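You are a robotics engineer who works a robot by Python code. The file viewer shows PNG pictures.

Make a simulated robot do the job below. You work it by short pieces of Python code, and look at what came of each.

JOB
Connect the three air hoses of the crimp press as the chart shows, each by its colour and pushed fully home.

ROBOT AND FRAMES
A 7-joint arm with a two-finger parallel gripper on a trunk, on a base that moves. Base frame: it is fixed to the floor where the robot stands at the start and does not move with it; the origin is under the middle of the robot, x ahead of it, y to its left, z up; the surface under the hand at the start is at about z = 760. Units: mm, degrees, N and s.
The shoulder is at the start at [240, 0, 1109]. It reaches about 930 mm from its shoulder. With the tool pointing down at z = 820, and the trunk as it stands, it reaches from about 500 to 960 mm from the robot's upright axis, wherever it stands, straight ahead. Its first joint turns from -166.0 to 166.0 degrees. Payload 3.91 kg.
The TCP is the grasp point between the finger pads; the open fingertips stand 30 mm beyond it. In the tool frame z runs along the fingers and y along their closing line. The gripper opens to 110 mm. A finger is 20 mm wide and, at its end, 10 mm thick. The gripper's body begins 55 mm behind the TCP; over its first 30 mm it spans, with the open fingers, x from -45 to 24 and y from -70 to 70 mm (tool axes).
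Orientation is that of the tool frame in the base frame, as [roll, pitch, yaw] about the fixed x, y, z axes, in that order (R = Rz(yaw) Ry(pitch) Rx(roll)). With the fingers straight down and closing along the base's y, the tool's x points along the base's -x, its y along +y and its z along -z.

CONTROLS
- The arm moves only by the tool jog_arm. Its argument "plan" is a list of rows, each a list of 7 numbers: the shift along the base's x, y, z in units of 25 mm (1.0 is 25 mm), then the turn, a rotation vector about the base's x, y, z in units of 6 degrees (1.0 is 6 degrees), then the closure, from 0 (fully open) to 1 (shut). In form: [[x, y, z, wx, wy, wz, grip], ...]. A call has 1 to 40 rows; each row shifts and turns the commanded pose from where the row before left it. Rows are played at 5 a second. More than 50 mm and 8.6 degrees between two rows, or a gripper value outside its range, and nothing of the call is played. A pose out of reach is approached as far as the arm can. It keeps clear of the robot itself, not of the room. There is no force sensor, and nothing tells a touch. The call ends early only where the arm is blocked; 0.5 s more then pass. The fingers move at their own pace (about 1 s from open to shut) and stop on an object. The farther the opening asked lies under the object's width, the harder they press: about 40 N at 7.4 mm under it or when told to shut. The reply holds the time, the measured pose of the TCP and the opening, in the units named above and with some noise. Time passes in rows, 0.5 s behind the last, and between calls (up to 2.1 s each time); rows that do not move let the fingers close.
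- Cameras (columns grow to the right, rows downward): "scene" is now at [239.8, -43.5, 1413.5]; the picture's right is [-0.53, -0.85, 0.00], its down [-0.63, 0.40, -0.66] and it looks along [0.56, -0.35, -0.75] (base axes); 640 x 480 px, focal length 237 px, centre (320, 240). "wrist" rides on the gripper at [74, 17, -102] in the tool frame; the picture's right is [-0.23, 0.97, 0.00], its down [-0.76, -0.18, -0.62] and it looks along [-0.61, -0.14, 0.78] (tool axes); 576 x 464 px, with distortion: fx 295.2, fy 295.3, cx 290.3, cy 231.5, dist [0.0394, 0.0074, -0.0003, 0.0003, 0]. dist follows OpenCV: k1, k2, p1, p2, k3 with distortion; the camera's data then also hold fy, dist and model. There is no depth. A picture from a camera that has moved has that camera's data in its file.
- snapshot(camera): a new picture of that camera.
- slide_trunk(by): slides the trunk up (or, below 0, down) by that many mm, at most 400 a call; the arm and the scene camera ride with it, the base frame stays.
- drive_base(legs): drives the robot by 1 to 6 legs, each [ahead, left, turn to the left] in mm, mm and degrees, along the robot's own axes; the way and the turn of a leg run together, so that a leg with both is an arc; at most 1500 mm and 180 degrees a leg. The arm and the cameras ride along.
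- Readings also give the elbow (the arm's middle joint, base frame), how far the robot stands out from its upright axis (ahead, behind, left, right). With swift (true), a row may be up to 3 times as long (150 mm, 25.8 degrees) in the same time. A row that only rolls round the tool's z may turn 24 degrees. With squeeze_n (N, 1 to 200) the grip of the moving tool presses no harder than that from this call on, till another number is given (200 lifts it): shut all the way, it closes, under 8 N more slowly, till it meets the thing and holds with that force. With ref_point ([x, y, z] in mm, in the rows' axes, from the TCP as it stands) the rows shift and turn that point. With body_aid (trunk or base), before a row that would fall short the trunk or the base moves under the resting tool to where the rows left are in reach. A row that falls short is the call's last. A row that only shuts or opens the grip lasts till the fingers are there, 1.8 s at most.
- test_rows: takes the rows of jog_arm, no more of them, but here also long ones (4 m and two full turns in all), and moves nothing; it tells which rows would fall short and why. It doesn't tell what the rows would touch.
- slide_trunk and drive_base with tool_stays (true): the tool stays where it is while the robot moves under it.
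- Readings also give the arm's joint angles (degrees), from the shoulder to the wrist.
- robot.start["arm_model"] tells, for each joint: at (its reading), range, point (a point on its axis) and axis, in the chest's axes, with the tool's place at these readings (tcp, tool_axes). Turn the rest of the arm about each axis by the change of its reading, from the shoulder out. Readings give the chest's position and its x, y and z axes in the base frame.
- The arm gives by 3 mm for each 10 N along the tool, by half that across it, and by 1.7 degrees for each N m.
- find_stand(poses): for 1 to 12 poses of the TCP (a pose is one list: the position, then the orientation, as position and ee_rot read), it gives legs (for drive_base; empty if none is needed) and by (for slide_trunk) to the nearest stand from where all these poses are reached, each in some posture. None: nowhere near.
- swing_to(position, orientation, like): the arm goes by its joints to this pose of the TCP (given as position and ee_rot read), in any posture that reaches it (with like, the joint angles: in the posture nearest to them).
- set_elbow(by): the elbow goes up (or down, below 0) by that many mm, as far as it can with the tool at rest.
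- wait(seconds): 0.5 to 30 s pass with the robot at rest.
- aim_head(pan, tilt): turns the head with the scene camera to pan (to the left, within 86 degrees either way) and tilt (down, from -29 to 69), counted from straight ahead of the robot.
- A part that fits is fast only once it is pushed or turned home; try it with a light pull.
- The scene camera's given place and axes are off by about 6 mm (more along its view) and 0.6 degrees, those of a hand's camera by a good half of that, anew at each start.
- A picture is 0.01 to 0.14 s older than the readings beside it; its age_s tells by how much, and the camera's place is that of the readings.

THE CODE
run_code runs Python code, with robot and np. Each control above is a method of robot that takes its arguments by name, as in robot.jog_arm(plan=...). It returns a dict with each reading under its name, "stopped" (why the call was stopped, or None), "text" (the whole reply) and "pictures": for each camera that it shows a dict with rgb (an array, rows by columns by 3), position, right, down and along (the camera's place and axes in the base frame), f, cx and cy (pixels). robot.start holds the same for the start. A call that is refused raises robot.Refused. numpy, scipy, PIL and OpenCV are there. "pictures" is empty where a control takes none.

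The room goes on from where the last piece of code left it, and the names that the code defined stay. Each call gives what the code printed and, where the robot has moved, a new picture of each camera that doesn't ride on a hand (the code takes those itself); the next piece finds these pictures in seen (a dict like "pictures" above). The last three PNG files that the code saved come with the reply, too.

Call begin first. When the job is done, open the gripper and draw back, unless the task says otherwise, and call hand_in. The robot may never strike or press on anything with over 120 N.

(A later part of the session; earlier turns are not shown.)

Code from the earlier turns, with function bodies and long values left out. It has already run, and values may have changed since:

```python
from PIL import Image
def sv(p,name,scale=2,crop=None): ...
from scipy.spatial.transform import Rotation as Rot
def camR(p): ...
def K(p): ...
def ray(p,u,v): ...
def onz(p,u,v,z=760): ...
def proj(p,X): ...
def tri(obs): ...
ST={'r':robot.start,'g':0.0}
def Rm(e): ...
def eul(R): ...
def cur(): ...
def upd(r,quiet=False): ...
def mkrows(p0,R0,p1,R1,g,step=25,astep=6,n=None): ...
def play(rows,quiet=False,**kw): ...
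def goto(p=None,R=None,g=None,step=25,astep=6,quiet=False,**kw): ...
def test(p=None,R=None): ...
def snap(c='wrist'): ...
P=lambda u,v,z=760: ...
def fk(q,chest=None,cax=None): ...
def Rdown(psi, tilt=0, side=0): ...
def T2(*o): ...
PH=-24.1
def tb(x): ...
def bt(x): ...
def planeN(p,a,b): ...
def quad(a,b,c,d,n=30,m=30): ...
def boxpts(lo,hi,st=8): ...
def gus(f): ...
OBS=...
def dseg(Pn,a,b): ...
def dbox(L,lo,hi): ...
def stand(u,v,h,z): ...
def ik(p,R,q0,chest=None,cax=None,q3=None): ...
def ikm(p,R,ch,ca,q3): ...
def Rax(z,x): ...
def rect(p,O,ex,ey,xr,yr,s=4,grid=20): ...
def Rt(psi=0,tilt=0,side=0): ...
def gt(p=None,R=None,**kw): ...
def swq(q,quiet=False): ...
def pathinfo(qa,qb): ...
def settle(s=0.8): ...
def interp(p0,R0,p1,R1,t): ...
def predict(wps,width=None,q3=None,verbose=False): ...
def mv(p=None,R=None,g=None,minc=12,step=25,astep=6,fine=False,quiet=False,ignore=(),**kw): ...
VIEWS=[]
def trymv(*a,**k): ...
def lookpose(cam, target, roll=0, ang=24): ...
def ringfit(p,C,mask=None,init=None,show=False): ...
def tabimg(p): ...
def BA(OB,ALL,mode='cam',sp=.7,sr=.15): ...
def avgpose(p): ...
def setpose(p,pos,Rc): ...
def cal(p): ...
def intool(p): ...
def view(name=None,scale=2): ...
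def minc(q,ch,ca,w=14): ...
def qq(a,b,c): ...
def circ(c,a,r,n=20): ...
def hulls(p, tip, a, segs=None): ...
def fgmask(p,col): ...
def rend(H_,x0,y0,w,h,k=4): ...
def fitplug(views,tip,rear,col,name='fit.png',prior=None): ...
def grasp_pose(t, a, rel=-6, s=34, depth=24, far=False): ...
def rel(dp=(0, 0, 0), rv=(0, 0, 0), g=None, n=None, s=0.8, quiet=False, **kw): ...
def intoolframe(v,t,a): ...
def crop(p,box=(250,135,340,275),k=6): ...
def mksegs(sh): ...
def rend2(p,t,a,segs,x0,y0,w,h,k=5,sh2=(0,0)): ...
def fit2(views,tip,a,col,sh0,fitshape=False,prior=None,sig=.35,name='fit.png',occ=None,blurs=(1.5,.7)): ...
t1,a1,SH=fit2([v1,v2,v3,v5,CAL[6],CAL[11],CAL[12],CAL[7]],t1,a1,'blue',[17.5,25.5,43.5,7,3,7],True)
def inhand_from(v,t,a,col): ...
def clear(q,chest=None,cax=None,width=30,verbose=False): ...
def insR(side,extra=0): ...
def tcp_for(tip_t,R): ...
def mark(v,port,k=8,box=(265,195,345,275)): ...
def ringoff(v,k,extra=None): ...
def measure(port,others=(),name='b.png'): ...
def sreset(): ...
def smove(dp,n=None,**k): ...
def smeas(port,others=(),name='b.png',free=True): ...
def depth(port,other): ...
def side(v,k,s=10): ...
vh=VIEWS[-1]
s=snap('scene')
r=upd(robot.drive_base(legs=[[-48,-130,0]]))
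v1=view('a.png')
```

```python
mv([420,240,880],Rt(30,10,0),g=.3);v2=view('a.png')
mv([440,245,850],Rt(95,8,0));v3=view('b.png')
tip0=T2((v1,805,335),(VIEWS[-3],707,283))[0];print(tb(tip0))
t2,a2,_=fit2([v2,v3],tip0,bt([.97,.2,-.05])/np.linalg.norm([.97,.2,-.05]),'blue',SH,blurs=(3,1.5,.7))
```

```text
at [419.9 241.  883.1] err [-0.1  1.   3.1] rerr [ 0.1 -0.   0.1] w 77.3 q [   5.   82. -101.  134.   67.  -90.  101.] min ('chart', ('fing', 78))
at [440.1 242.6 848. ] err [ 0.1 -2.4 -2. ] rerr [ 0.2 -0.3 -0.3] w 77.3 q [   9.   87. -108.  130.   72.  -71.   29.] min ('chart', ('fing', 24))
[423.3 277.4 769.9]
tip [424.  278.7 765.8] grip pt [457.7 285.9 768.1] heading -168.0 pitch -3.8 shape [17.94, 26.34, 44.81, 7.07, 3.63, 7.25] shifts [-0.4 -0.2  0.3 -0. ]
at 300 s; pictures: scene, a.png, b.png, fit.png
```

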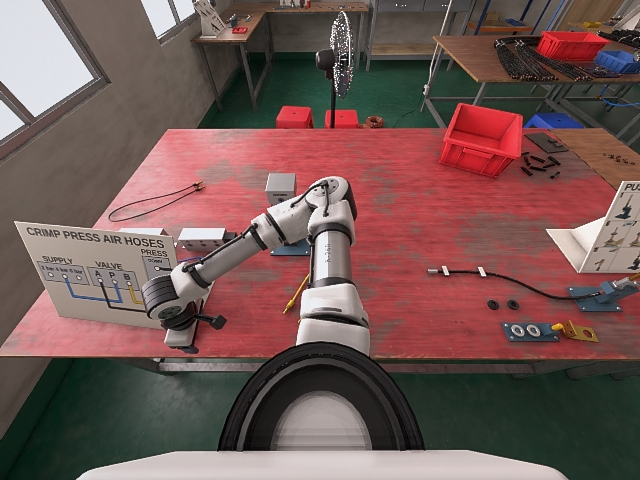

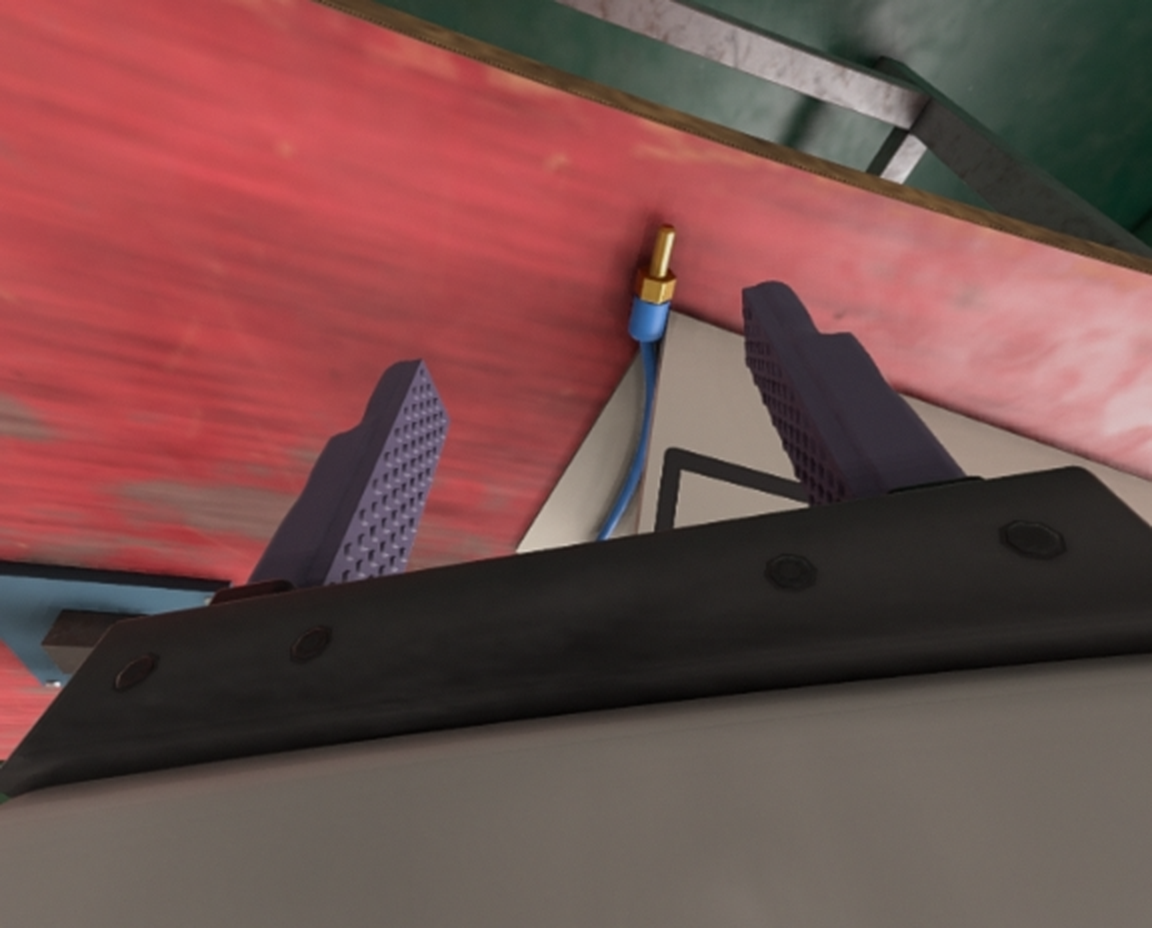

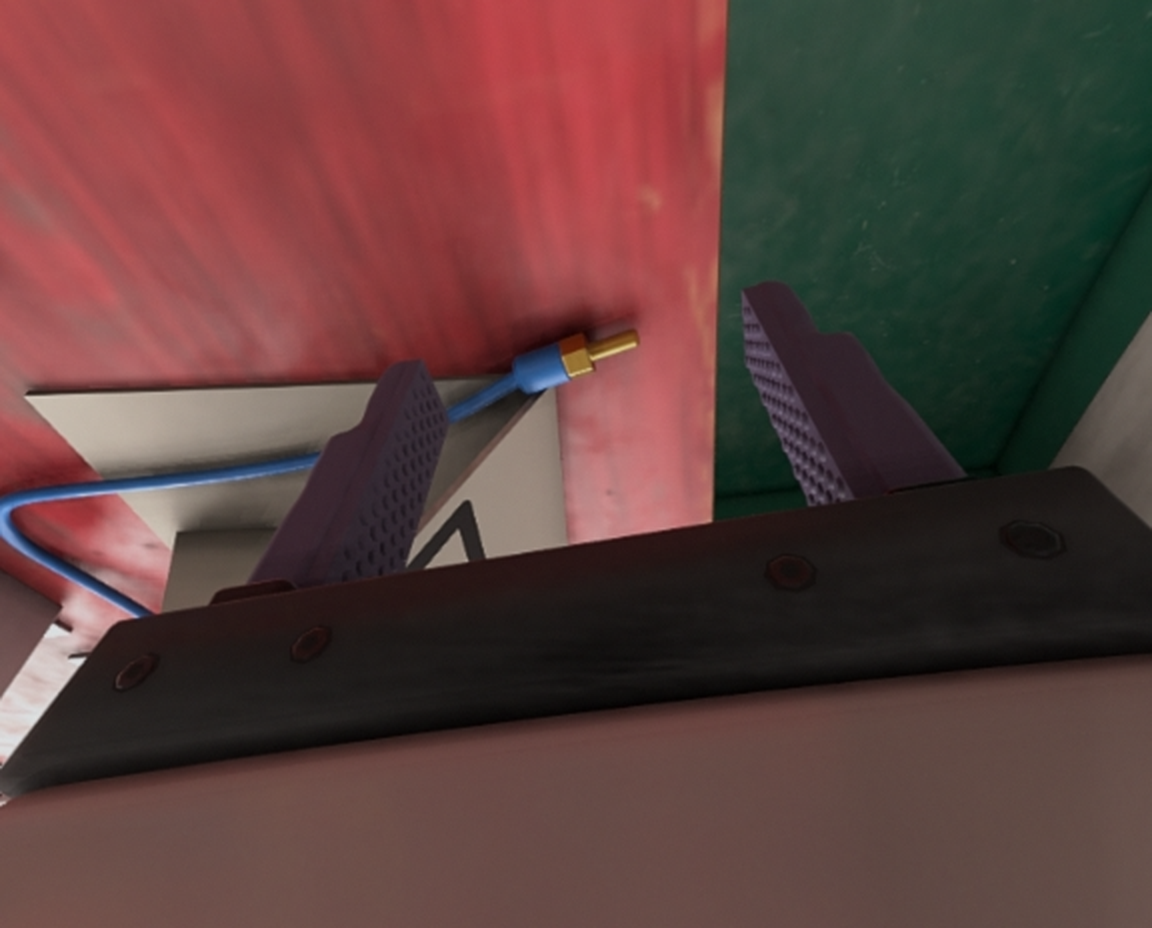

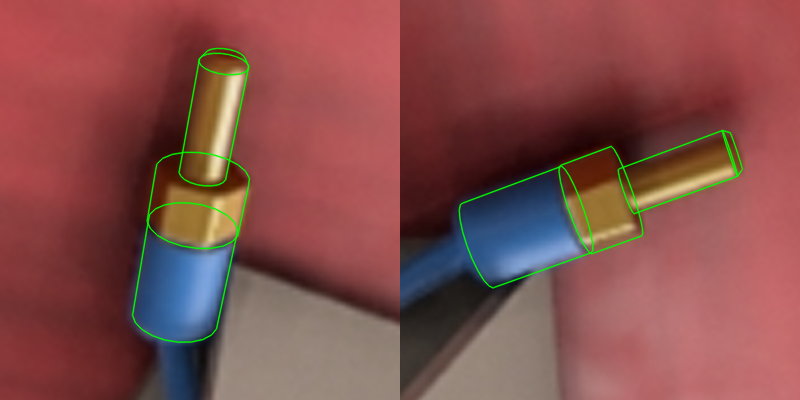

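```python
print('corner',tb(T2((v2,671,311),(v3,555,389))[0]))
CORN=T2((v2,671,311),(v3,555,389))[0];print((CORN-t2)@a2)
mv([430,200,960],Rt(60,0,0));mv([560,-50,1100],Rt(30,0,0));mv([690,-330,1130],Rt(0,0,0))
def flip(j7end):
    q=np.array(ST['r']['joint angles']);s5=np.sign(q[4]);s6=np.sign(q[5])
    def qq(a,b,c): x=q.copy();x[4:]=[a,b,c];return x
    L=lambda t:q[6]+(j7end-q[6])*t
    qs=[q,qq(q[4],30*s6,L(.2)),qq(q[4],-20*s6,L(.4)),qq(q[4]-90*s5,-20*s6,L(.6)),qq(q[4]-180*s5,-30*s6,L(.8)),qq(q[4]-180*s5,-q[5],j7end)]
    for a,b_ in zip(qs[:-1],qs[1:]):
        c=min(min(v[1] for v in clear(a+(b_-a)*t,width=110).values()) for t in np.linspace(0,1,6))
        assert c>80,c
    for x in qs[1:]:
        r=swq(x,True)
        if r is None or r['stopped']: raise RuntimeError('flip failed')
    r=settle();p,R=cur();print(tb(p),'psi',eul(R)[2]-180-PH,r['joint angles'])
flip(40)
```

```text
corner [454.8 293.7 769.3]
33.363980444570906
at [431.5 203.1 960.8] err [1.5 3.1 0.8] rerr [-0.   0.4  0.4] w 77.3 q [ 12.  94. -92. 135.  92. -85.  63.] min ('chart', ('body', 108))
at [ 560.2  -52.3 1099.6] err [ 0.2 -2.3 -0.4] rerr [ 0.1 -0.2  0.1] w 77.3 q [ 65. 100. -69. 134. 112. -98.  43.] min ('press', ('fing', 176))
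at [ 688.4 -330.5 1127.5] err [-1.6 -0.5 -2.5] rerr [ 0.   0.4 -0.6] w 77.3 q [  79.  102.  -77.   95.  104. -102.   20.] min ('press', ('fing', 285))
[ 689.  -330.4 1126.5] psi -200.5 [79.0, 102.9, -77.7, 95.0, -75.8, 101.4, 39.9]
at 323 s; pictures: scene
```

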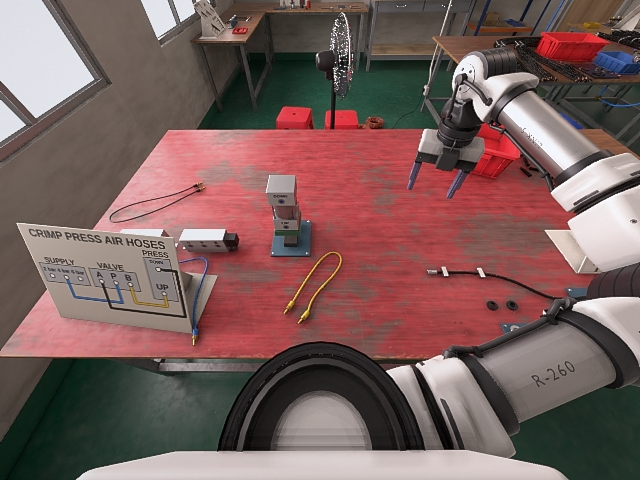

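```python
OBS['chart']=np.vstack([OBS['chart'],quad(np.array([454.5,293,768.]),np.array([500,709,768.]),np.array([648,690,1025.]),np.array([602,273,1025.]),90,70),np.linspace([454.5,293,768.],[602,273,1025.],150),np.linspace([454.5,293,768.],[460,343,768.],30)])
pg,Rg=grasp_pose(t2,a2,rel=-11,s=21,depth=25.2);print(tb(pg),'corner z',[(pg+Rg@[x,0,30])[2].round(1) for x in(-10,10)],'rear corner s',(pg+Rg@[10,0,30]-t2)@a2)
mv([560,-50,1080],Rt(170,0,0))
mv([430,190,950],Rt(192,-10,0),g=.73)
mv(tb(pg)+[-12,-8,70],Rg)
v4=view('a.png')
print(predict([(pg+bt([-4,0,25]),Rg),(pg,Rg)]))
t2,a2,_=fit2([v2,v3,v4],t2,a2,'blue',SH)
```

```text
[438.2 281.7 791.6] corner z [np.float64(760.0), np.float64(765.1)] rear corner s 31.732155012283993
at [ 560.5  -48.9 1080.8] err [0.5 1.1 0.8] rerr [ 0.1 -0.4 -0.2] w 77.3 q [ 67. 107. -74. 135. -67.  89.  81.] min ('press', ('fing', 163))
at [430.3 188.9 949.2] err [ 0.3 -1.1 -0.8] rerr [-0.   0.1  0.2] w 29.9 q [ 10. 107. -99. 142. -96.  76. 121.] min ('chart', ('cam', 111))
at [424.5 272.1 859.9] err [-1.7 -1.7 -1.7] rerr [-0.1  0.2 -0.1] w 29.9 q [  -9.   98. -113.  128. -110.   76.  129.] min ('chart', ('fing', 46))
({'chart': ('fing', 2), 'press': ('elbow', 106), 'valve': ('cam', 235), 'supply': ('cam', 301)}, np.float64(1.4142334054934085e-12), array([  -4.8,   79. , -112.9,  120.7, -124.6,   84. ,  121.1]))
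tip [424.  279.  765.7] grip pt [457.7 285.6 768.5] heading -168.8 pitch -4.6 shape [17.94, 26.34, 44.81, 7.07, 3.63, 7.25] shifts [-0.4 -0.3  0.3 -0.1 -0.5  0.2]
at 334 s; pictures: scene, a.png, fit.png
```

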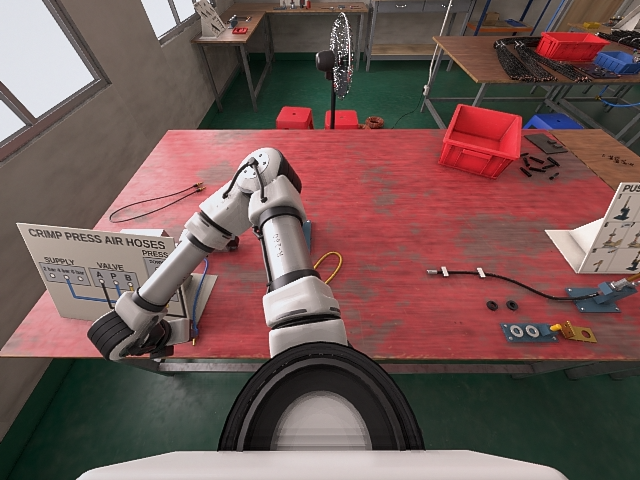

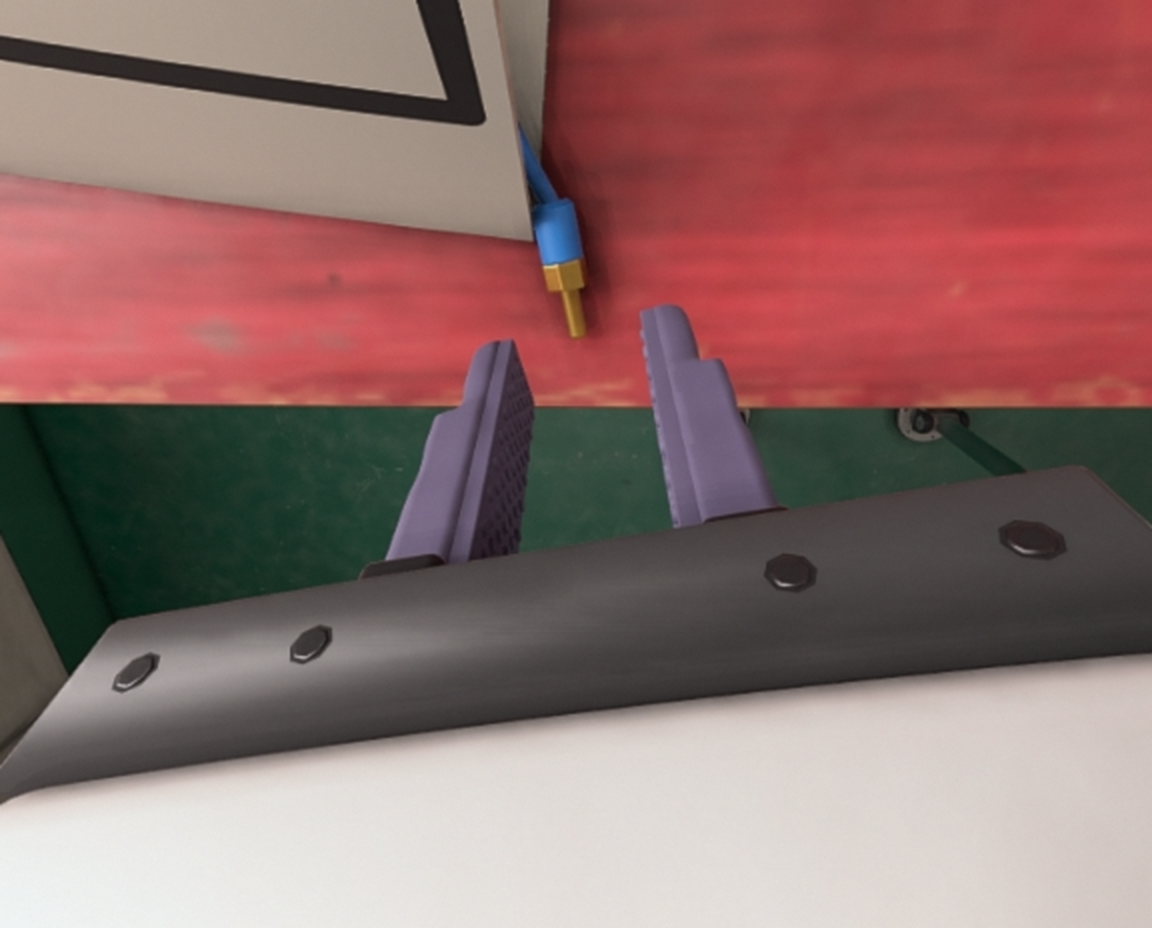

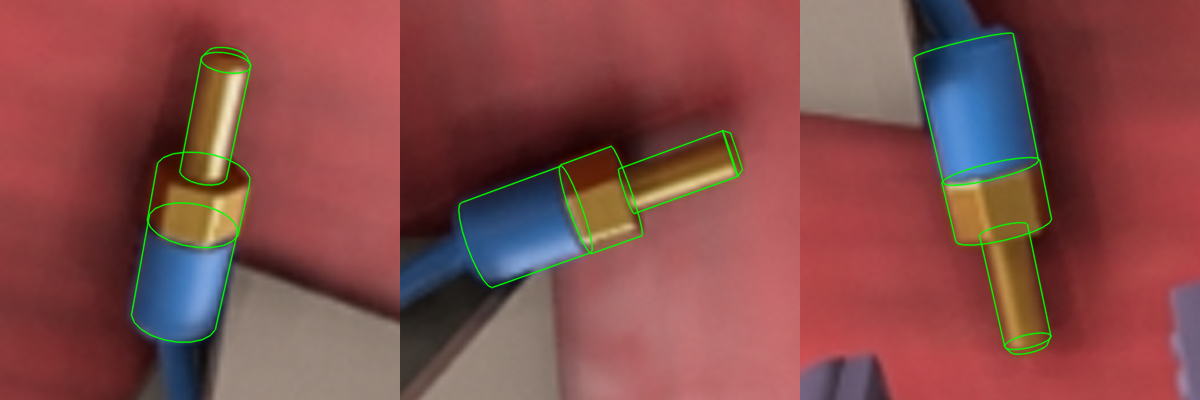

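```python
pg,Rg=grasp_pose(t2,a2,rel=-9,s=19.5,depth=25.6);print(tb(pg),'corner z',[(pg+Rg@[x,0,30])[2].round(1) for x in(-10,10)])
def approach(pg,Rg,up=14,back=(0,0,0),minc=2,name='a.png'):
    mv(tb(pg)+[0,0,up]+back,Rg,minc=minc,step=15)
    v=view();T,R=v['T'];d=tb(pg-T)
    rv=tb(Rot.from_matrix(Rg@R.T).as_rotvec(degrees=True))
    rel(d*[1,1,0]+[0,0,d[2]+5],rv*.7,n=3,quiet=True)
    v2=view();d2=tb(pg-v2['T'][0]);d=(d2+np.array([0,0,-5]))/2
    rel(d,n=2)
    v=view(name);print('tcp err',tb(v['T'][0]-pg));return v
v5=approach(pg,Rg,up=18,back=(-5,0,0))
```

```text
[437.1 281.6 792.1] corner z [np.float64(760.6), np.float64(765.3)]
at [434.6 284.  811.3] err [2.5 2.5 1.2] rerr [-0.   0.1 -0.3] w 29.9 q [ -10.   93. -118.  122. -114.   73.  128.] min ('chart', ('fing', 12))
at [436.7 281.5 792. ] w 29.9 stop None q [ -11.   91. -120.  120. -117.   72.  128.] min ('chart', ('fing', 4))
tcp err [-0.9  0.3 -0.4]
at 339 s; pictures: scene, a.png
```

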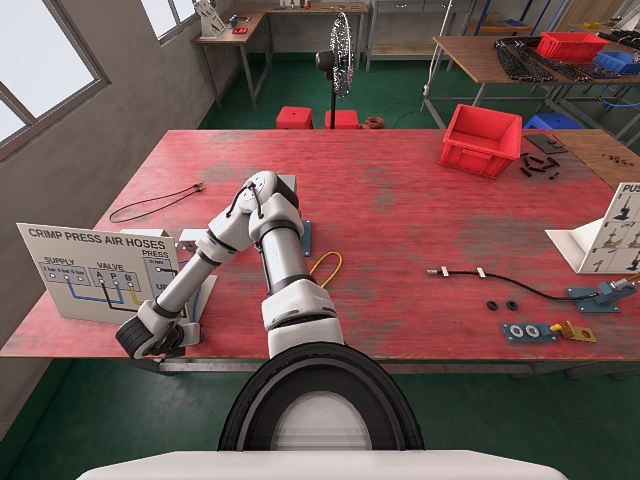

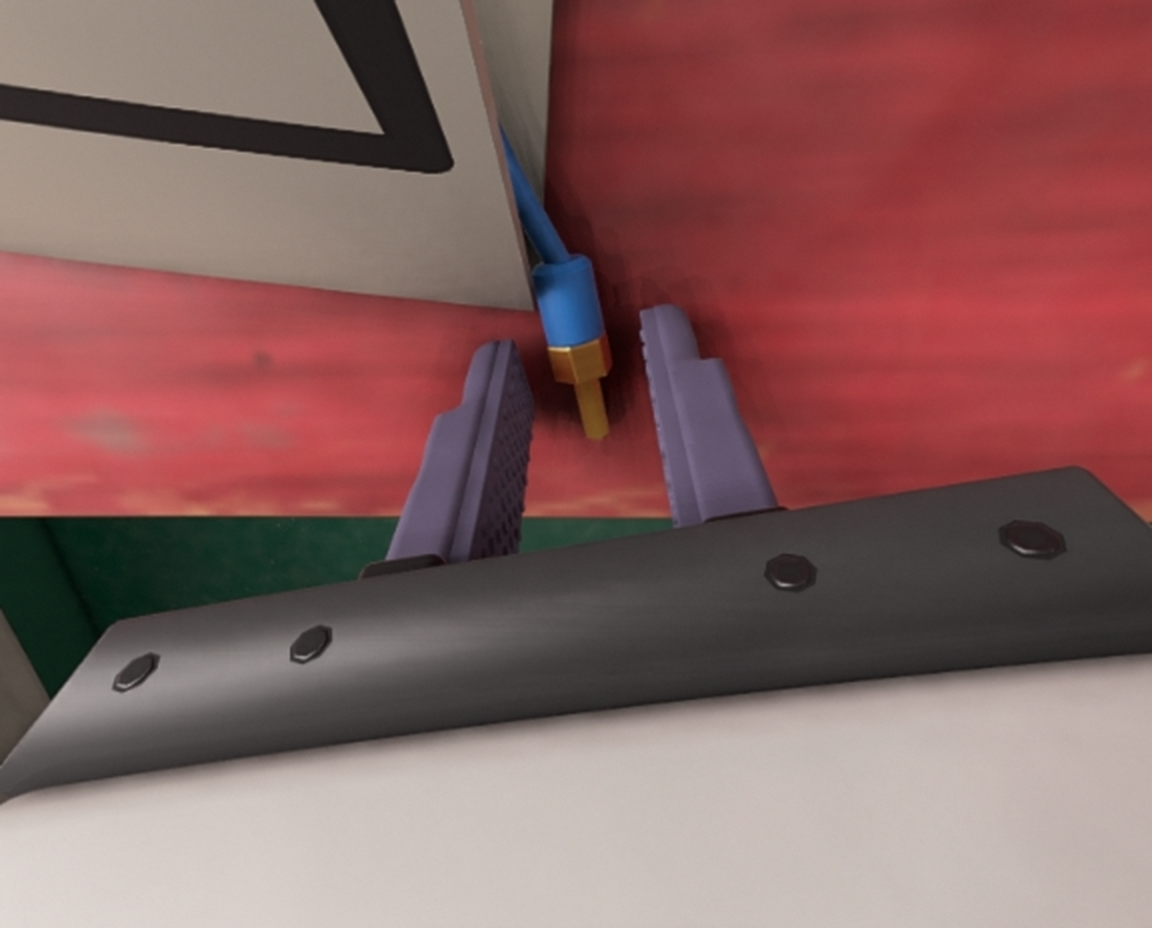

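```python
rel(g=1.0,n=1,squeeze_n=14)
rel([-19,0,.8],n=6);view('a.png')
rel([0,2,-.8],n=2)
rel(g=.70,n=2,squeeze_n=200)
v6=view('b.png')
```

```text
at [436.7 281.5 792. ] w 14.1 stop None q [ -11.   91. -120.  120. -117.   72.  128.] min ('chart', ('fing', 4))
at [417.7 279.6 793.9] w 14.1 stop None q [ -12.   90. -119.  122. -118.   74.  131.] min ('chart', ('fing', 22))
at [416.9 281.4 792.7] w 14.1 stop None q [ -12.   90. -119.  121. -117.   74.  131.] min ('chart', ('fing', 21))
at [417.  283.8 792.8] w 33.1 stop None q [ -13.   90. -119.  121. -117.   74.  131.] min ('chart', ('fing', 21))
at 347 s; pictures: scene, a.png, b.png
```

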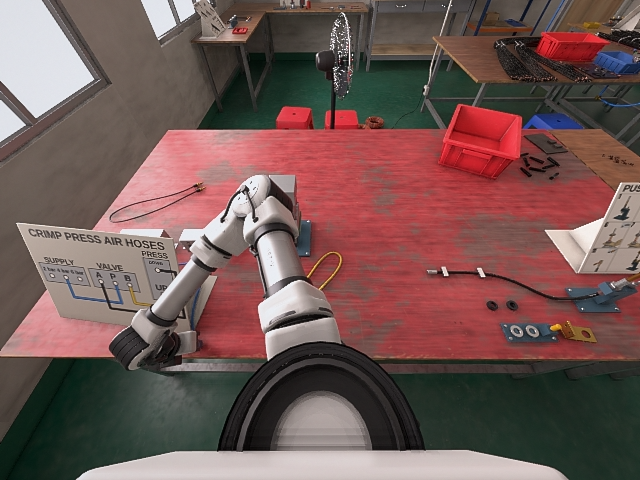

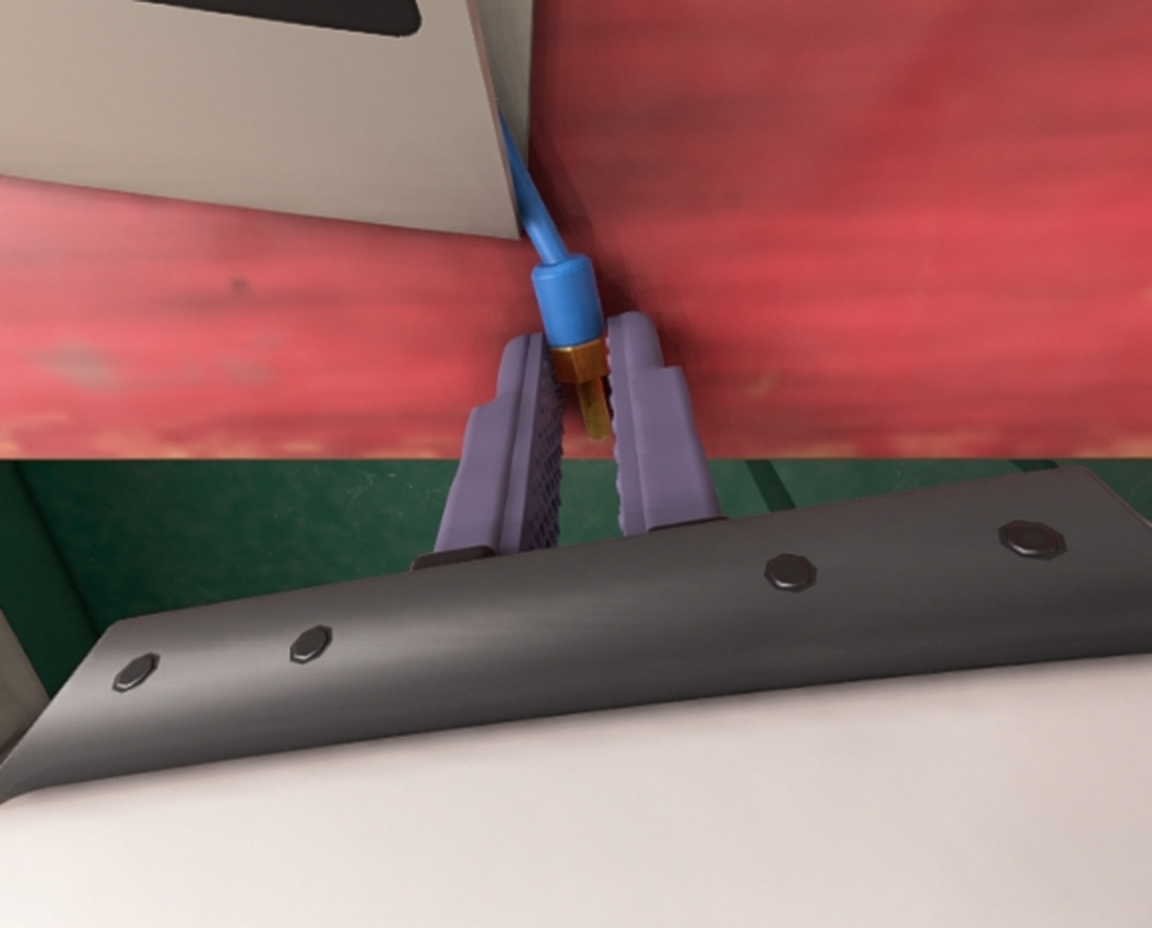

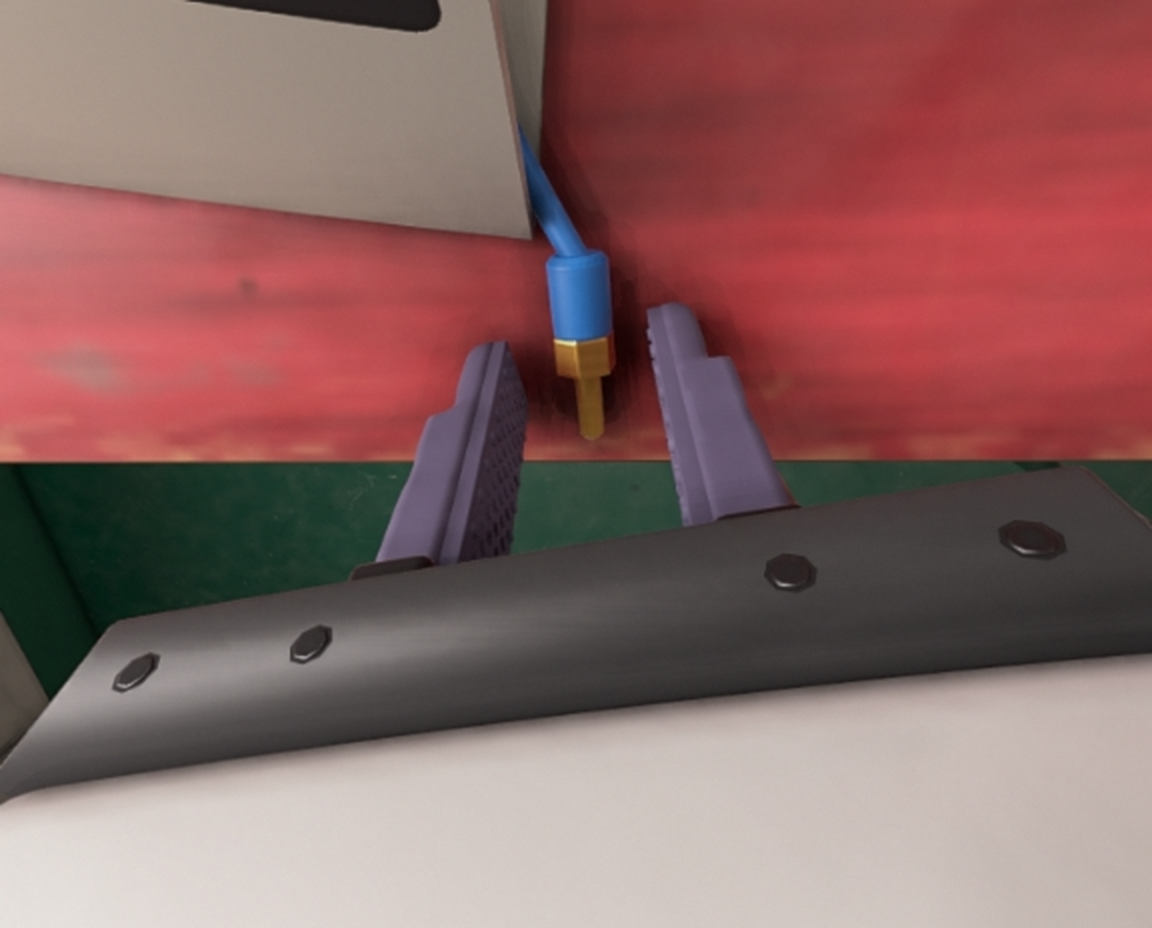

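```python
rel([-4,0,30],n=3)
mv([418,285,850],Rt(265,0,0),g=.45);v7=view('a.png')
mv([420,280,845],Rt(225,-5,0));v8=view()
t2,a2,_=fit2([v6,v7,v8],t2+bt([-19,1,0]),a2,'blue',SH,blurs=(3,1.5,.7))
pg,Rg=grasp_pose(t2,a2,rel=-7,s=35,depth=24.5);print(tb(pg),'corner z',[(pg+Rg@[x,0,30])[2].round(1) for x in(-10,10)])
print(predict([(pg+bt([-8,0,25]),Rg),(pg,Rg)],width=30))
q,e=ik(pg,Rg,np.array(ST['r']['joint angles']));clear(q,width=30,verbose=True)
```

```text
at [413.8 283.4 821.7] w 33.1 stop None q [ -12.   94. -116.  124. -113.   75.  131.] min ('chart', ('fing', 34))
at [417.6 284.1 851.4] err [-0.4 -0.9  1.4] rerr [ 0.2  0.1 -0.1] w 60.0 q [  -8.  101. -114.  121.  -92.   64.   43.] min ('chart', ('fing', 22))
at [419.3 280.6 844.8] err [-0.7  0.6 -0.2] rerr [-0.1  0.  -0.1] w 60.0 q [  -7.   99. -115.  124. -102.   64.   89.] min ('chart', ('cam', 35))
tip [405.8 283.4 768. ] grip pt [440.2 285.8 769.2] heading -176.1 pitch -2.0 shape [17.94, 26.34, 44.81, 7.07, 3.63, 7.25] shifts [-0.2 -0.3  0.3  0.  -0.3  0.3]
[436.9 285.6 793.4] corner z [np.float64(762.2), np.float64(765.4)]
({'chart': ('fing', 4), 'press': ('elbow', 111), 'valve': ('cam', 229), 'supply': ('cam', 292)}, np.float64(8.94274081775448e-13), array([  -7.7,   86.5, -115.1,  118. , -113.1,   75.3,  128.3]))
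chart {'upper': 232, 'elbow': 233, 'fore': 96, 'wrist': 105, 'hand': 66, 'body': 41, 'cam': 6, 'fing': 4}
press {'upper': 119, 'elbow': 111, 'fore': 124, 'wrist': 352, 'hand': 344, 'body': 297, 'cam': 274, 'fing': 308}
valve {'upper': 355, 'elbow': 347, 'fore': 298, 'wrist': 324, 'hand': 299, 'body': 288, 'cam': 229, 'fing': 291}
supply {'upper': 526, 'elbow': 525, 'fore': 383, 'wrist': 368, 'hand': 352, 'body': 320, 'cam': 292, 'fing': 336}
at 356 s; pictures: scene, a.png, fit.png
```

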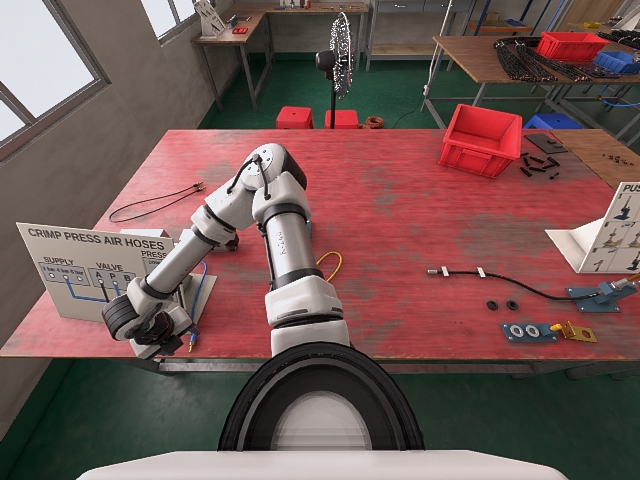

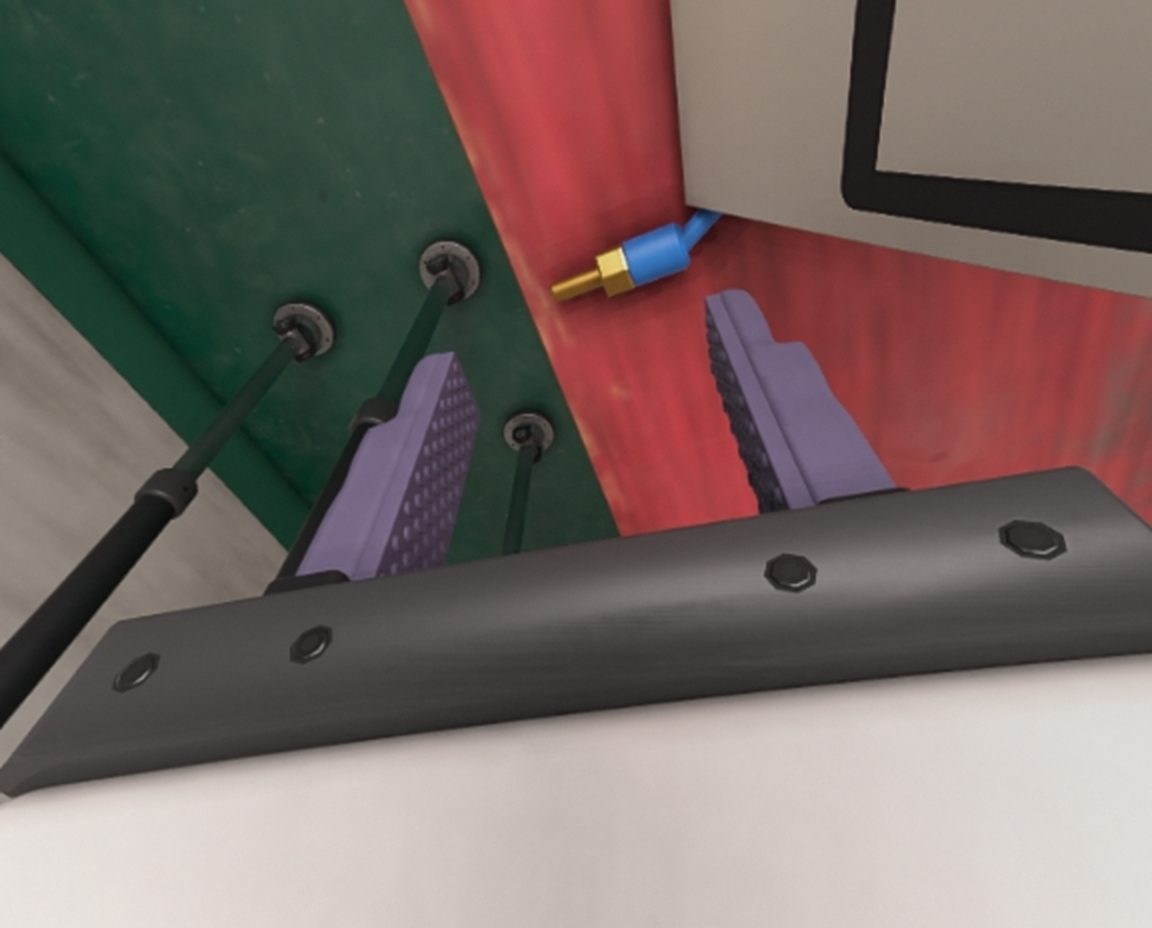

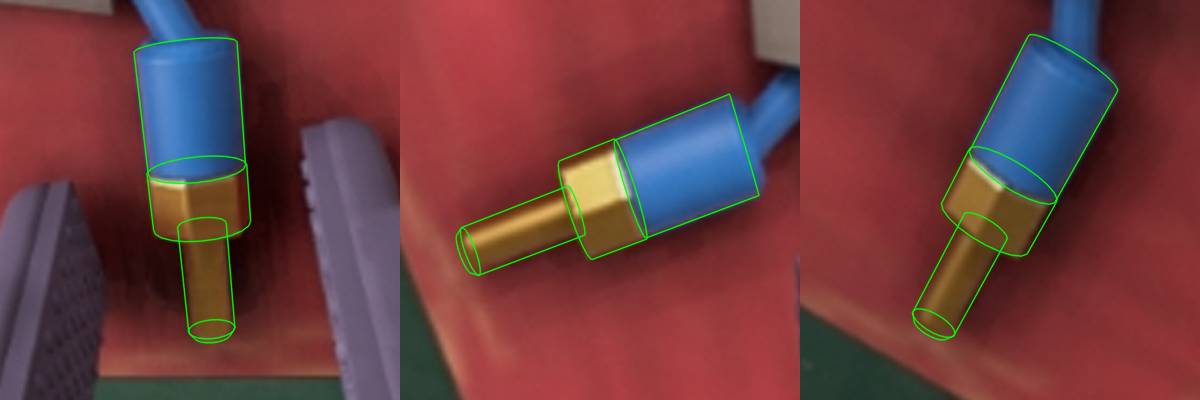

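```python
zpr=lambda z0=767.5,s=.4:(lambda t,a:np.array([((t+a*30)[2]-z0)/s])*3)
t2,a2,_=fit2([v6,v7,v8],t2,a2,'blue',SH,prior=zpr(),name=None)
pg,Rg=grasp_pose(t2,a2,rel=-7,s=34.5,depth=24.3);print(tb(pg),'corner z',[(pg+Rg@[x,0,30])[2].round(1) for x in(-10,10)])
mv(tb(pg)+[-15,0,45],Rg,g=.73)
v5=approach(pg,Rg,up=18,back=(-6,0,0))
```

```text
tip [405.5 283.4 766.9] grip pt [440.  285.7 767.7] heading -176.1 pitch -1.2 shape [17.94, 26.34, 44.81, 7.07, 3.63, 7.25] shifts [-0.3 -0.1  0.5  0.4 -0.2  0.5]
[436.5 285.5 791.7] corner z [np.float64(760.6), np.float64(763.5)]
at [423.  285.3 836.3] err [ 1.5 -0.2 -0.4] rerr [ 0.  -0.3 -0.1] w 29.8 q [ -10.   95. -114.  122. -105.   72.  132.] min ('chart', ('fing', 35))
at [430.1 284.8 810.8] err [-0.4 -0.7  1.1] rerr [-0.1  0.3 -0.1] w 29.8 q [ -10.   93. -117.  120. -108.   70.  131.] min ('chart', ('fing', 16))
at [436.7 286.2 791. ] w 29.8 stop None q [ -10.   92. -119.  117. -109.   69.  130.] min ('chart', ('cam', 2))
tcp err [ 0.1  0.8 -0.8]
at 364 s; pictures: scene, a.png
```

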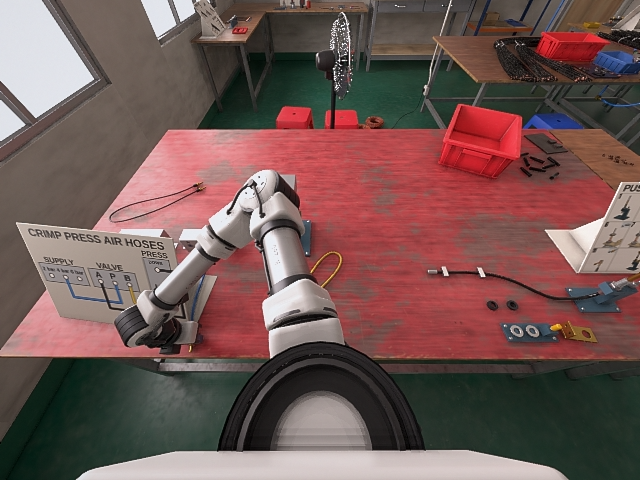

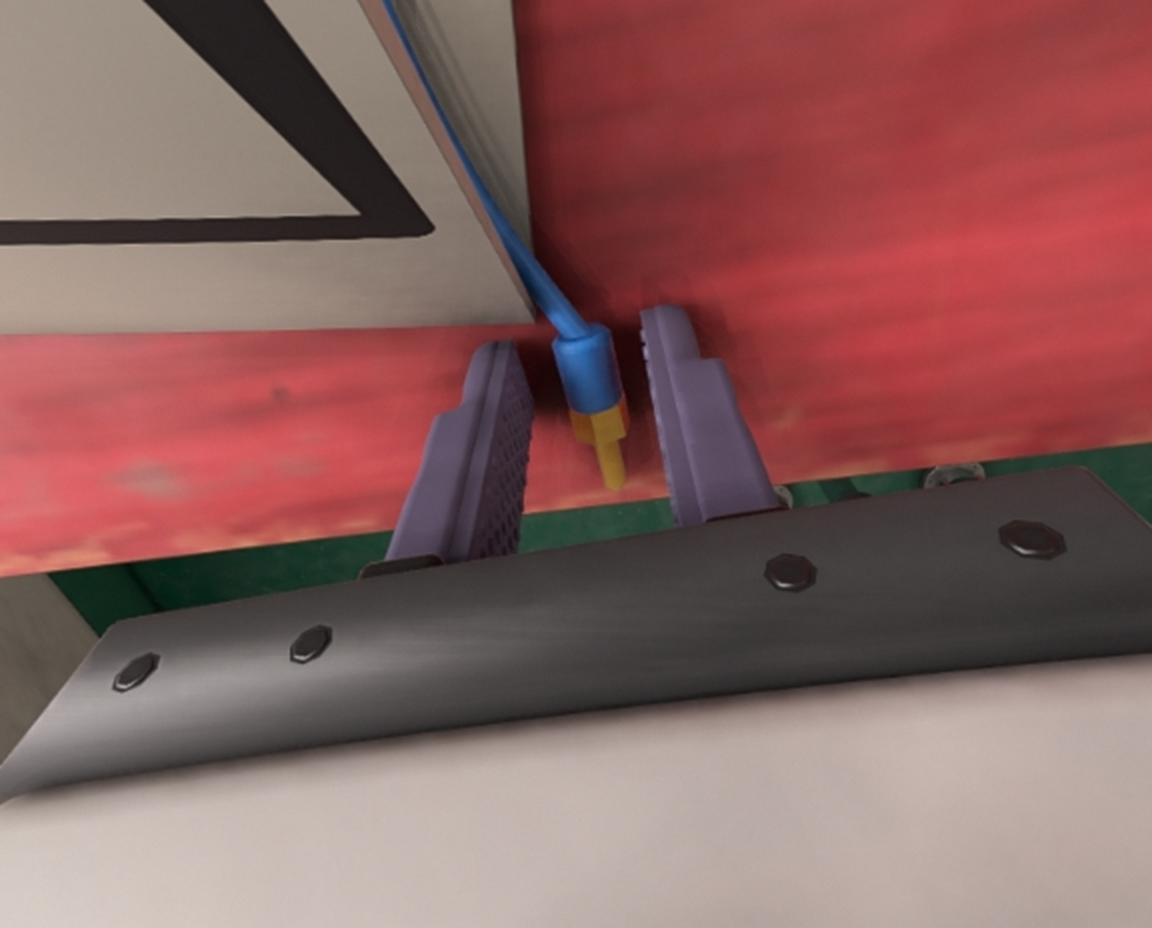

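```python
HT,HA=inhand_from(v5,t2,a2,'blue');print(HT,HA)
rel(g=1.0,n=1,squeeze_n=14)
rel(g=1.0,n=3,squeeze_n=200)
v6=view()
rel([-2,-40,12],n=5)
v7=view('b.png')
Image.fromarray(np.hstack([crop(v) for v in (v5,v6,v7)])).save('c.png')
```

```text
prior [-34.1   0.8  19.5] 6.7357084732088754
tip [-32.2 -13.2  21.1] grip pt [-0.8  0.4 25.4] heading -156.7 pitch -7.2 shape [17.94, 26.34, 44.81, 7.07, 3.63, 7.25] shifts [-0. -0.]
in hand tip [-34.4   1.1  21.2] axis [99.2 -1.4 12.5] pitch 7.159418928068567
[-34.4   1.1  21.2] [ 1.  -0.   0.1]
at [436.5 285.2 791.4] w 13.8 stop None q [ -10.   92. -119.  118. -110.   69.  130.] min ('chart', ('cam', 2))
at [436.5 285.2 791.4] w 13.3 stop None q [ -10.   92. -119.  118. -110.   69.  130.] min ('chart', ('cam', 2))
at [435.  244.3 802.2] w 13.3 stop None q [  -5.   94. -120.  125. -112.   68.  132.] min ('chart', ('cam', 23))
at 370 s; pictures: scene, b.png, c.png
```

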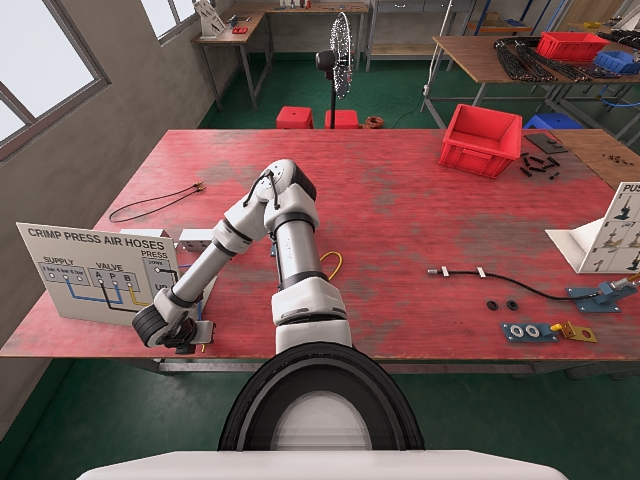

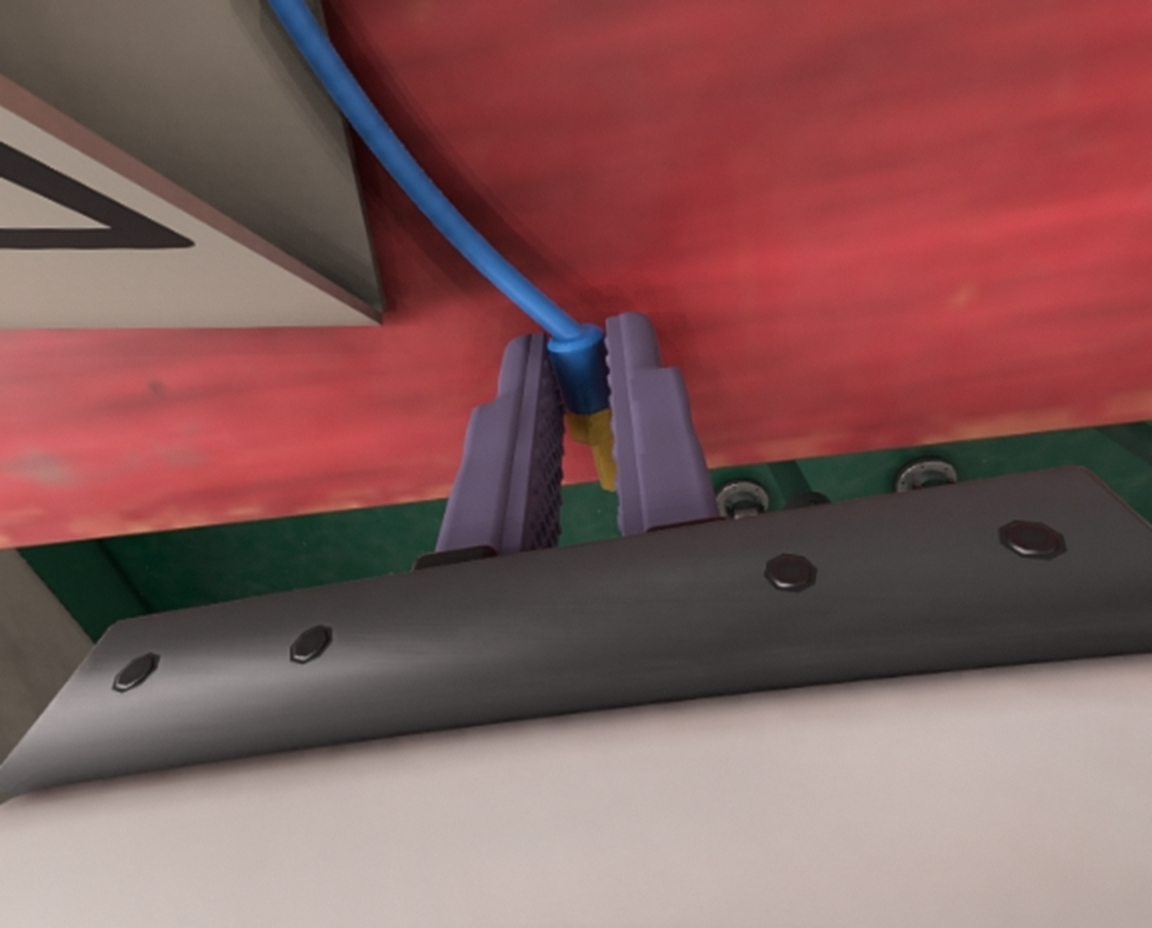

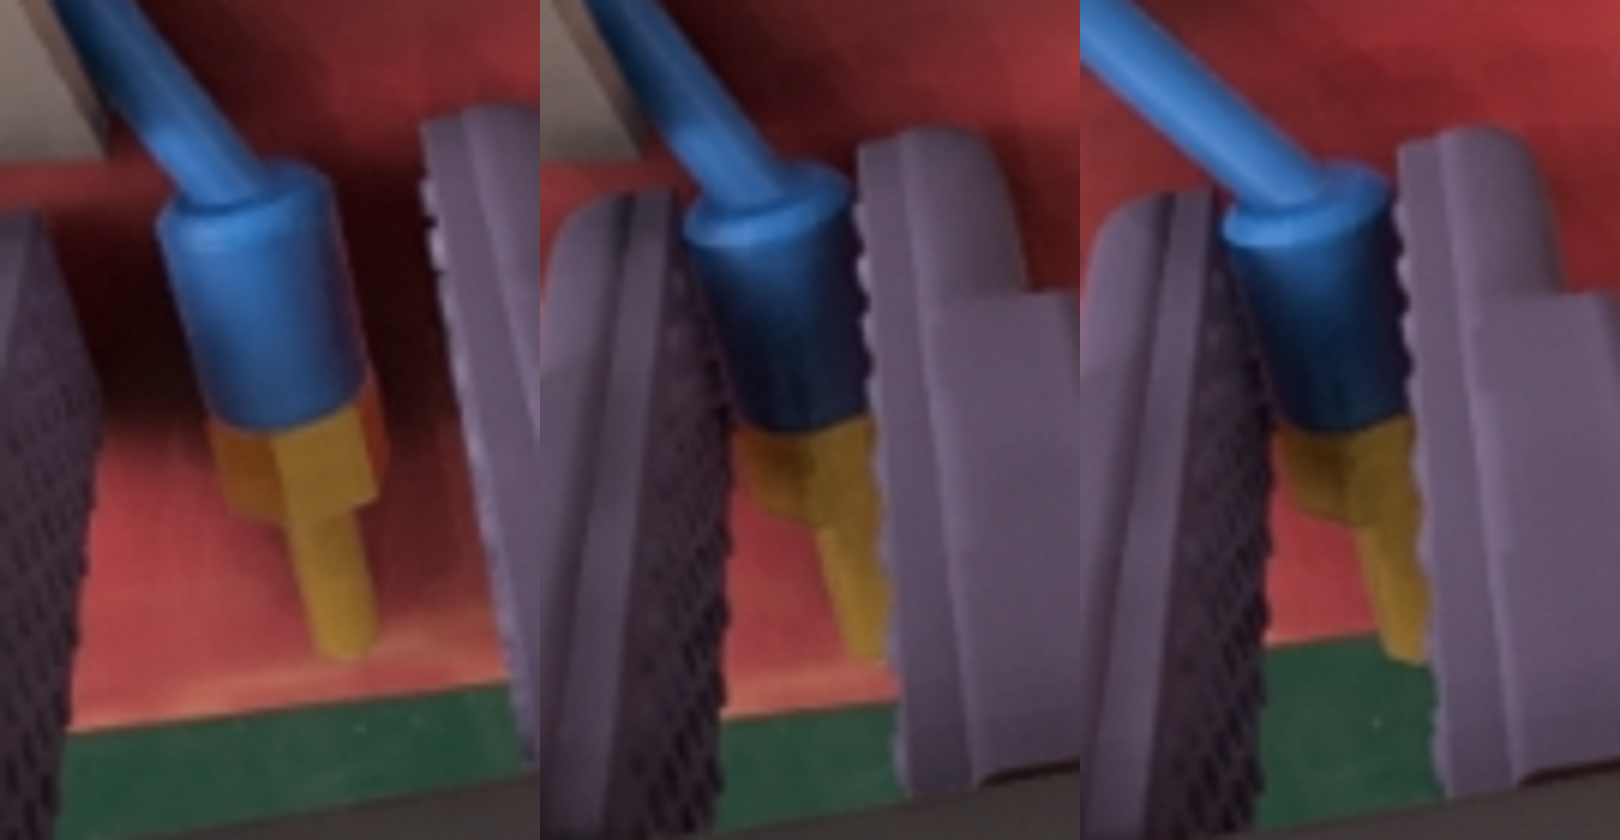

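```python
HT=np.array([-34.2,0,21.0]);HA=np.array([np.cos(np.radians(6.5)),0,np.sin(np.radians(6.5))]);HELD=True
mv([455,175,815],Rt(210,-8,0),step=15,minc=10)
mv([560,130,825],Rt(265,-6,0),step=15)
v=view('a.png')
mv([670,160,830],Rt(310,-6,0),step=15)
v=view('b.png');s=snap('scene');sv(s,'s.png',5,crop=(130,190,370,370))
```

```text
at [454.8 175.7 814.3] err [-0.2  0.7 -0.7] rerr [-0.1 -0.4 -0.2] w 13.3 q [   5.  102. -126.  135. -117.   59.  107.] min ('chart', ('cam', 54))
at [561.  131.3 829.2] err [1.  1.3 4.2] rerr [ 0.   0.1 -0.1] w 13.3 q [  23.  105. -123.  126.  -98.   49.   18.] min ('chart', ('cam', 56))
at [668.4 159.  825.5] err [-1.6 -1.  -4.5] rerr [ 0.1 -0.2 -0.1] w 13.3 q [  18.   99. -119.  102.  -81.   56.  -52.] min ('press', ('fore', 34))
at 379 s; pictures: scene, a.png, b.png, s.png
```

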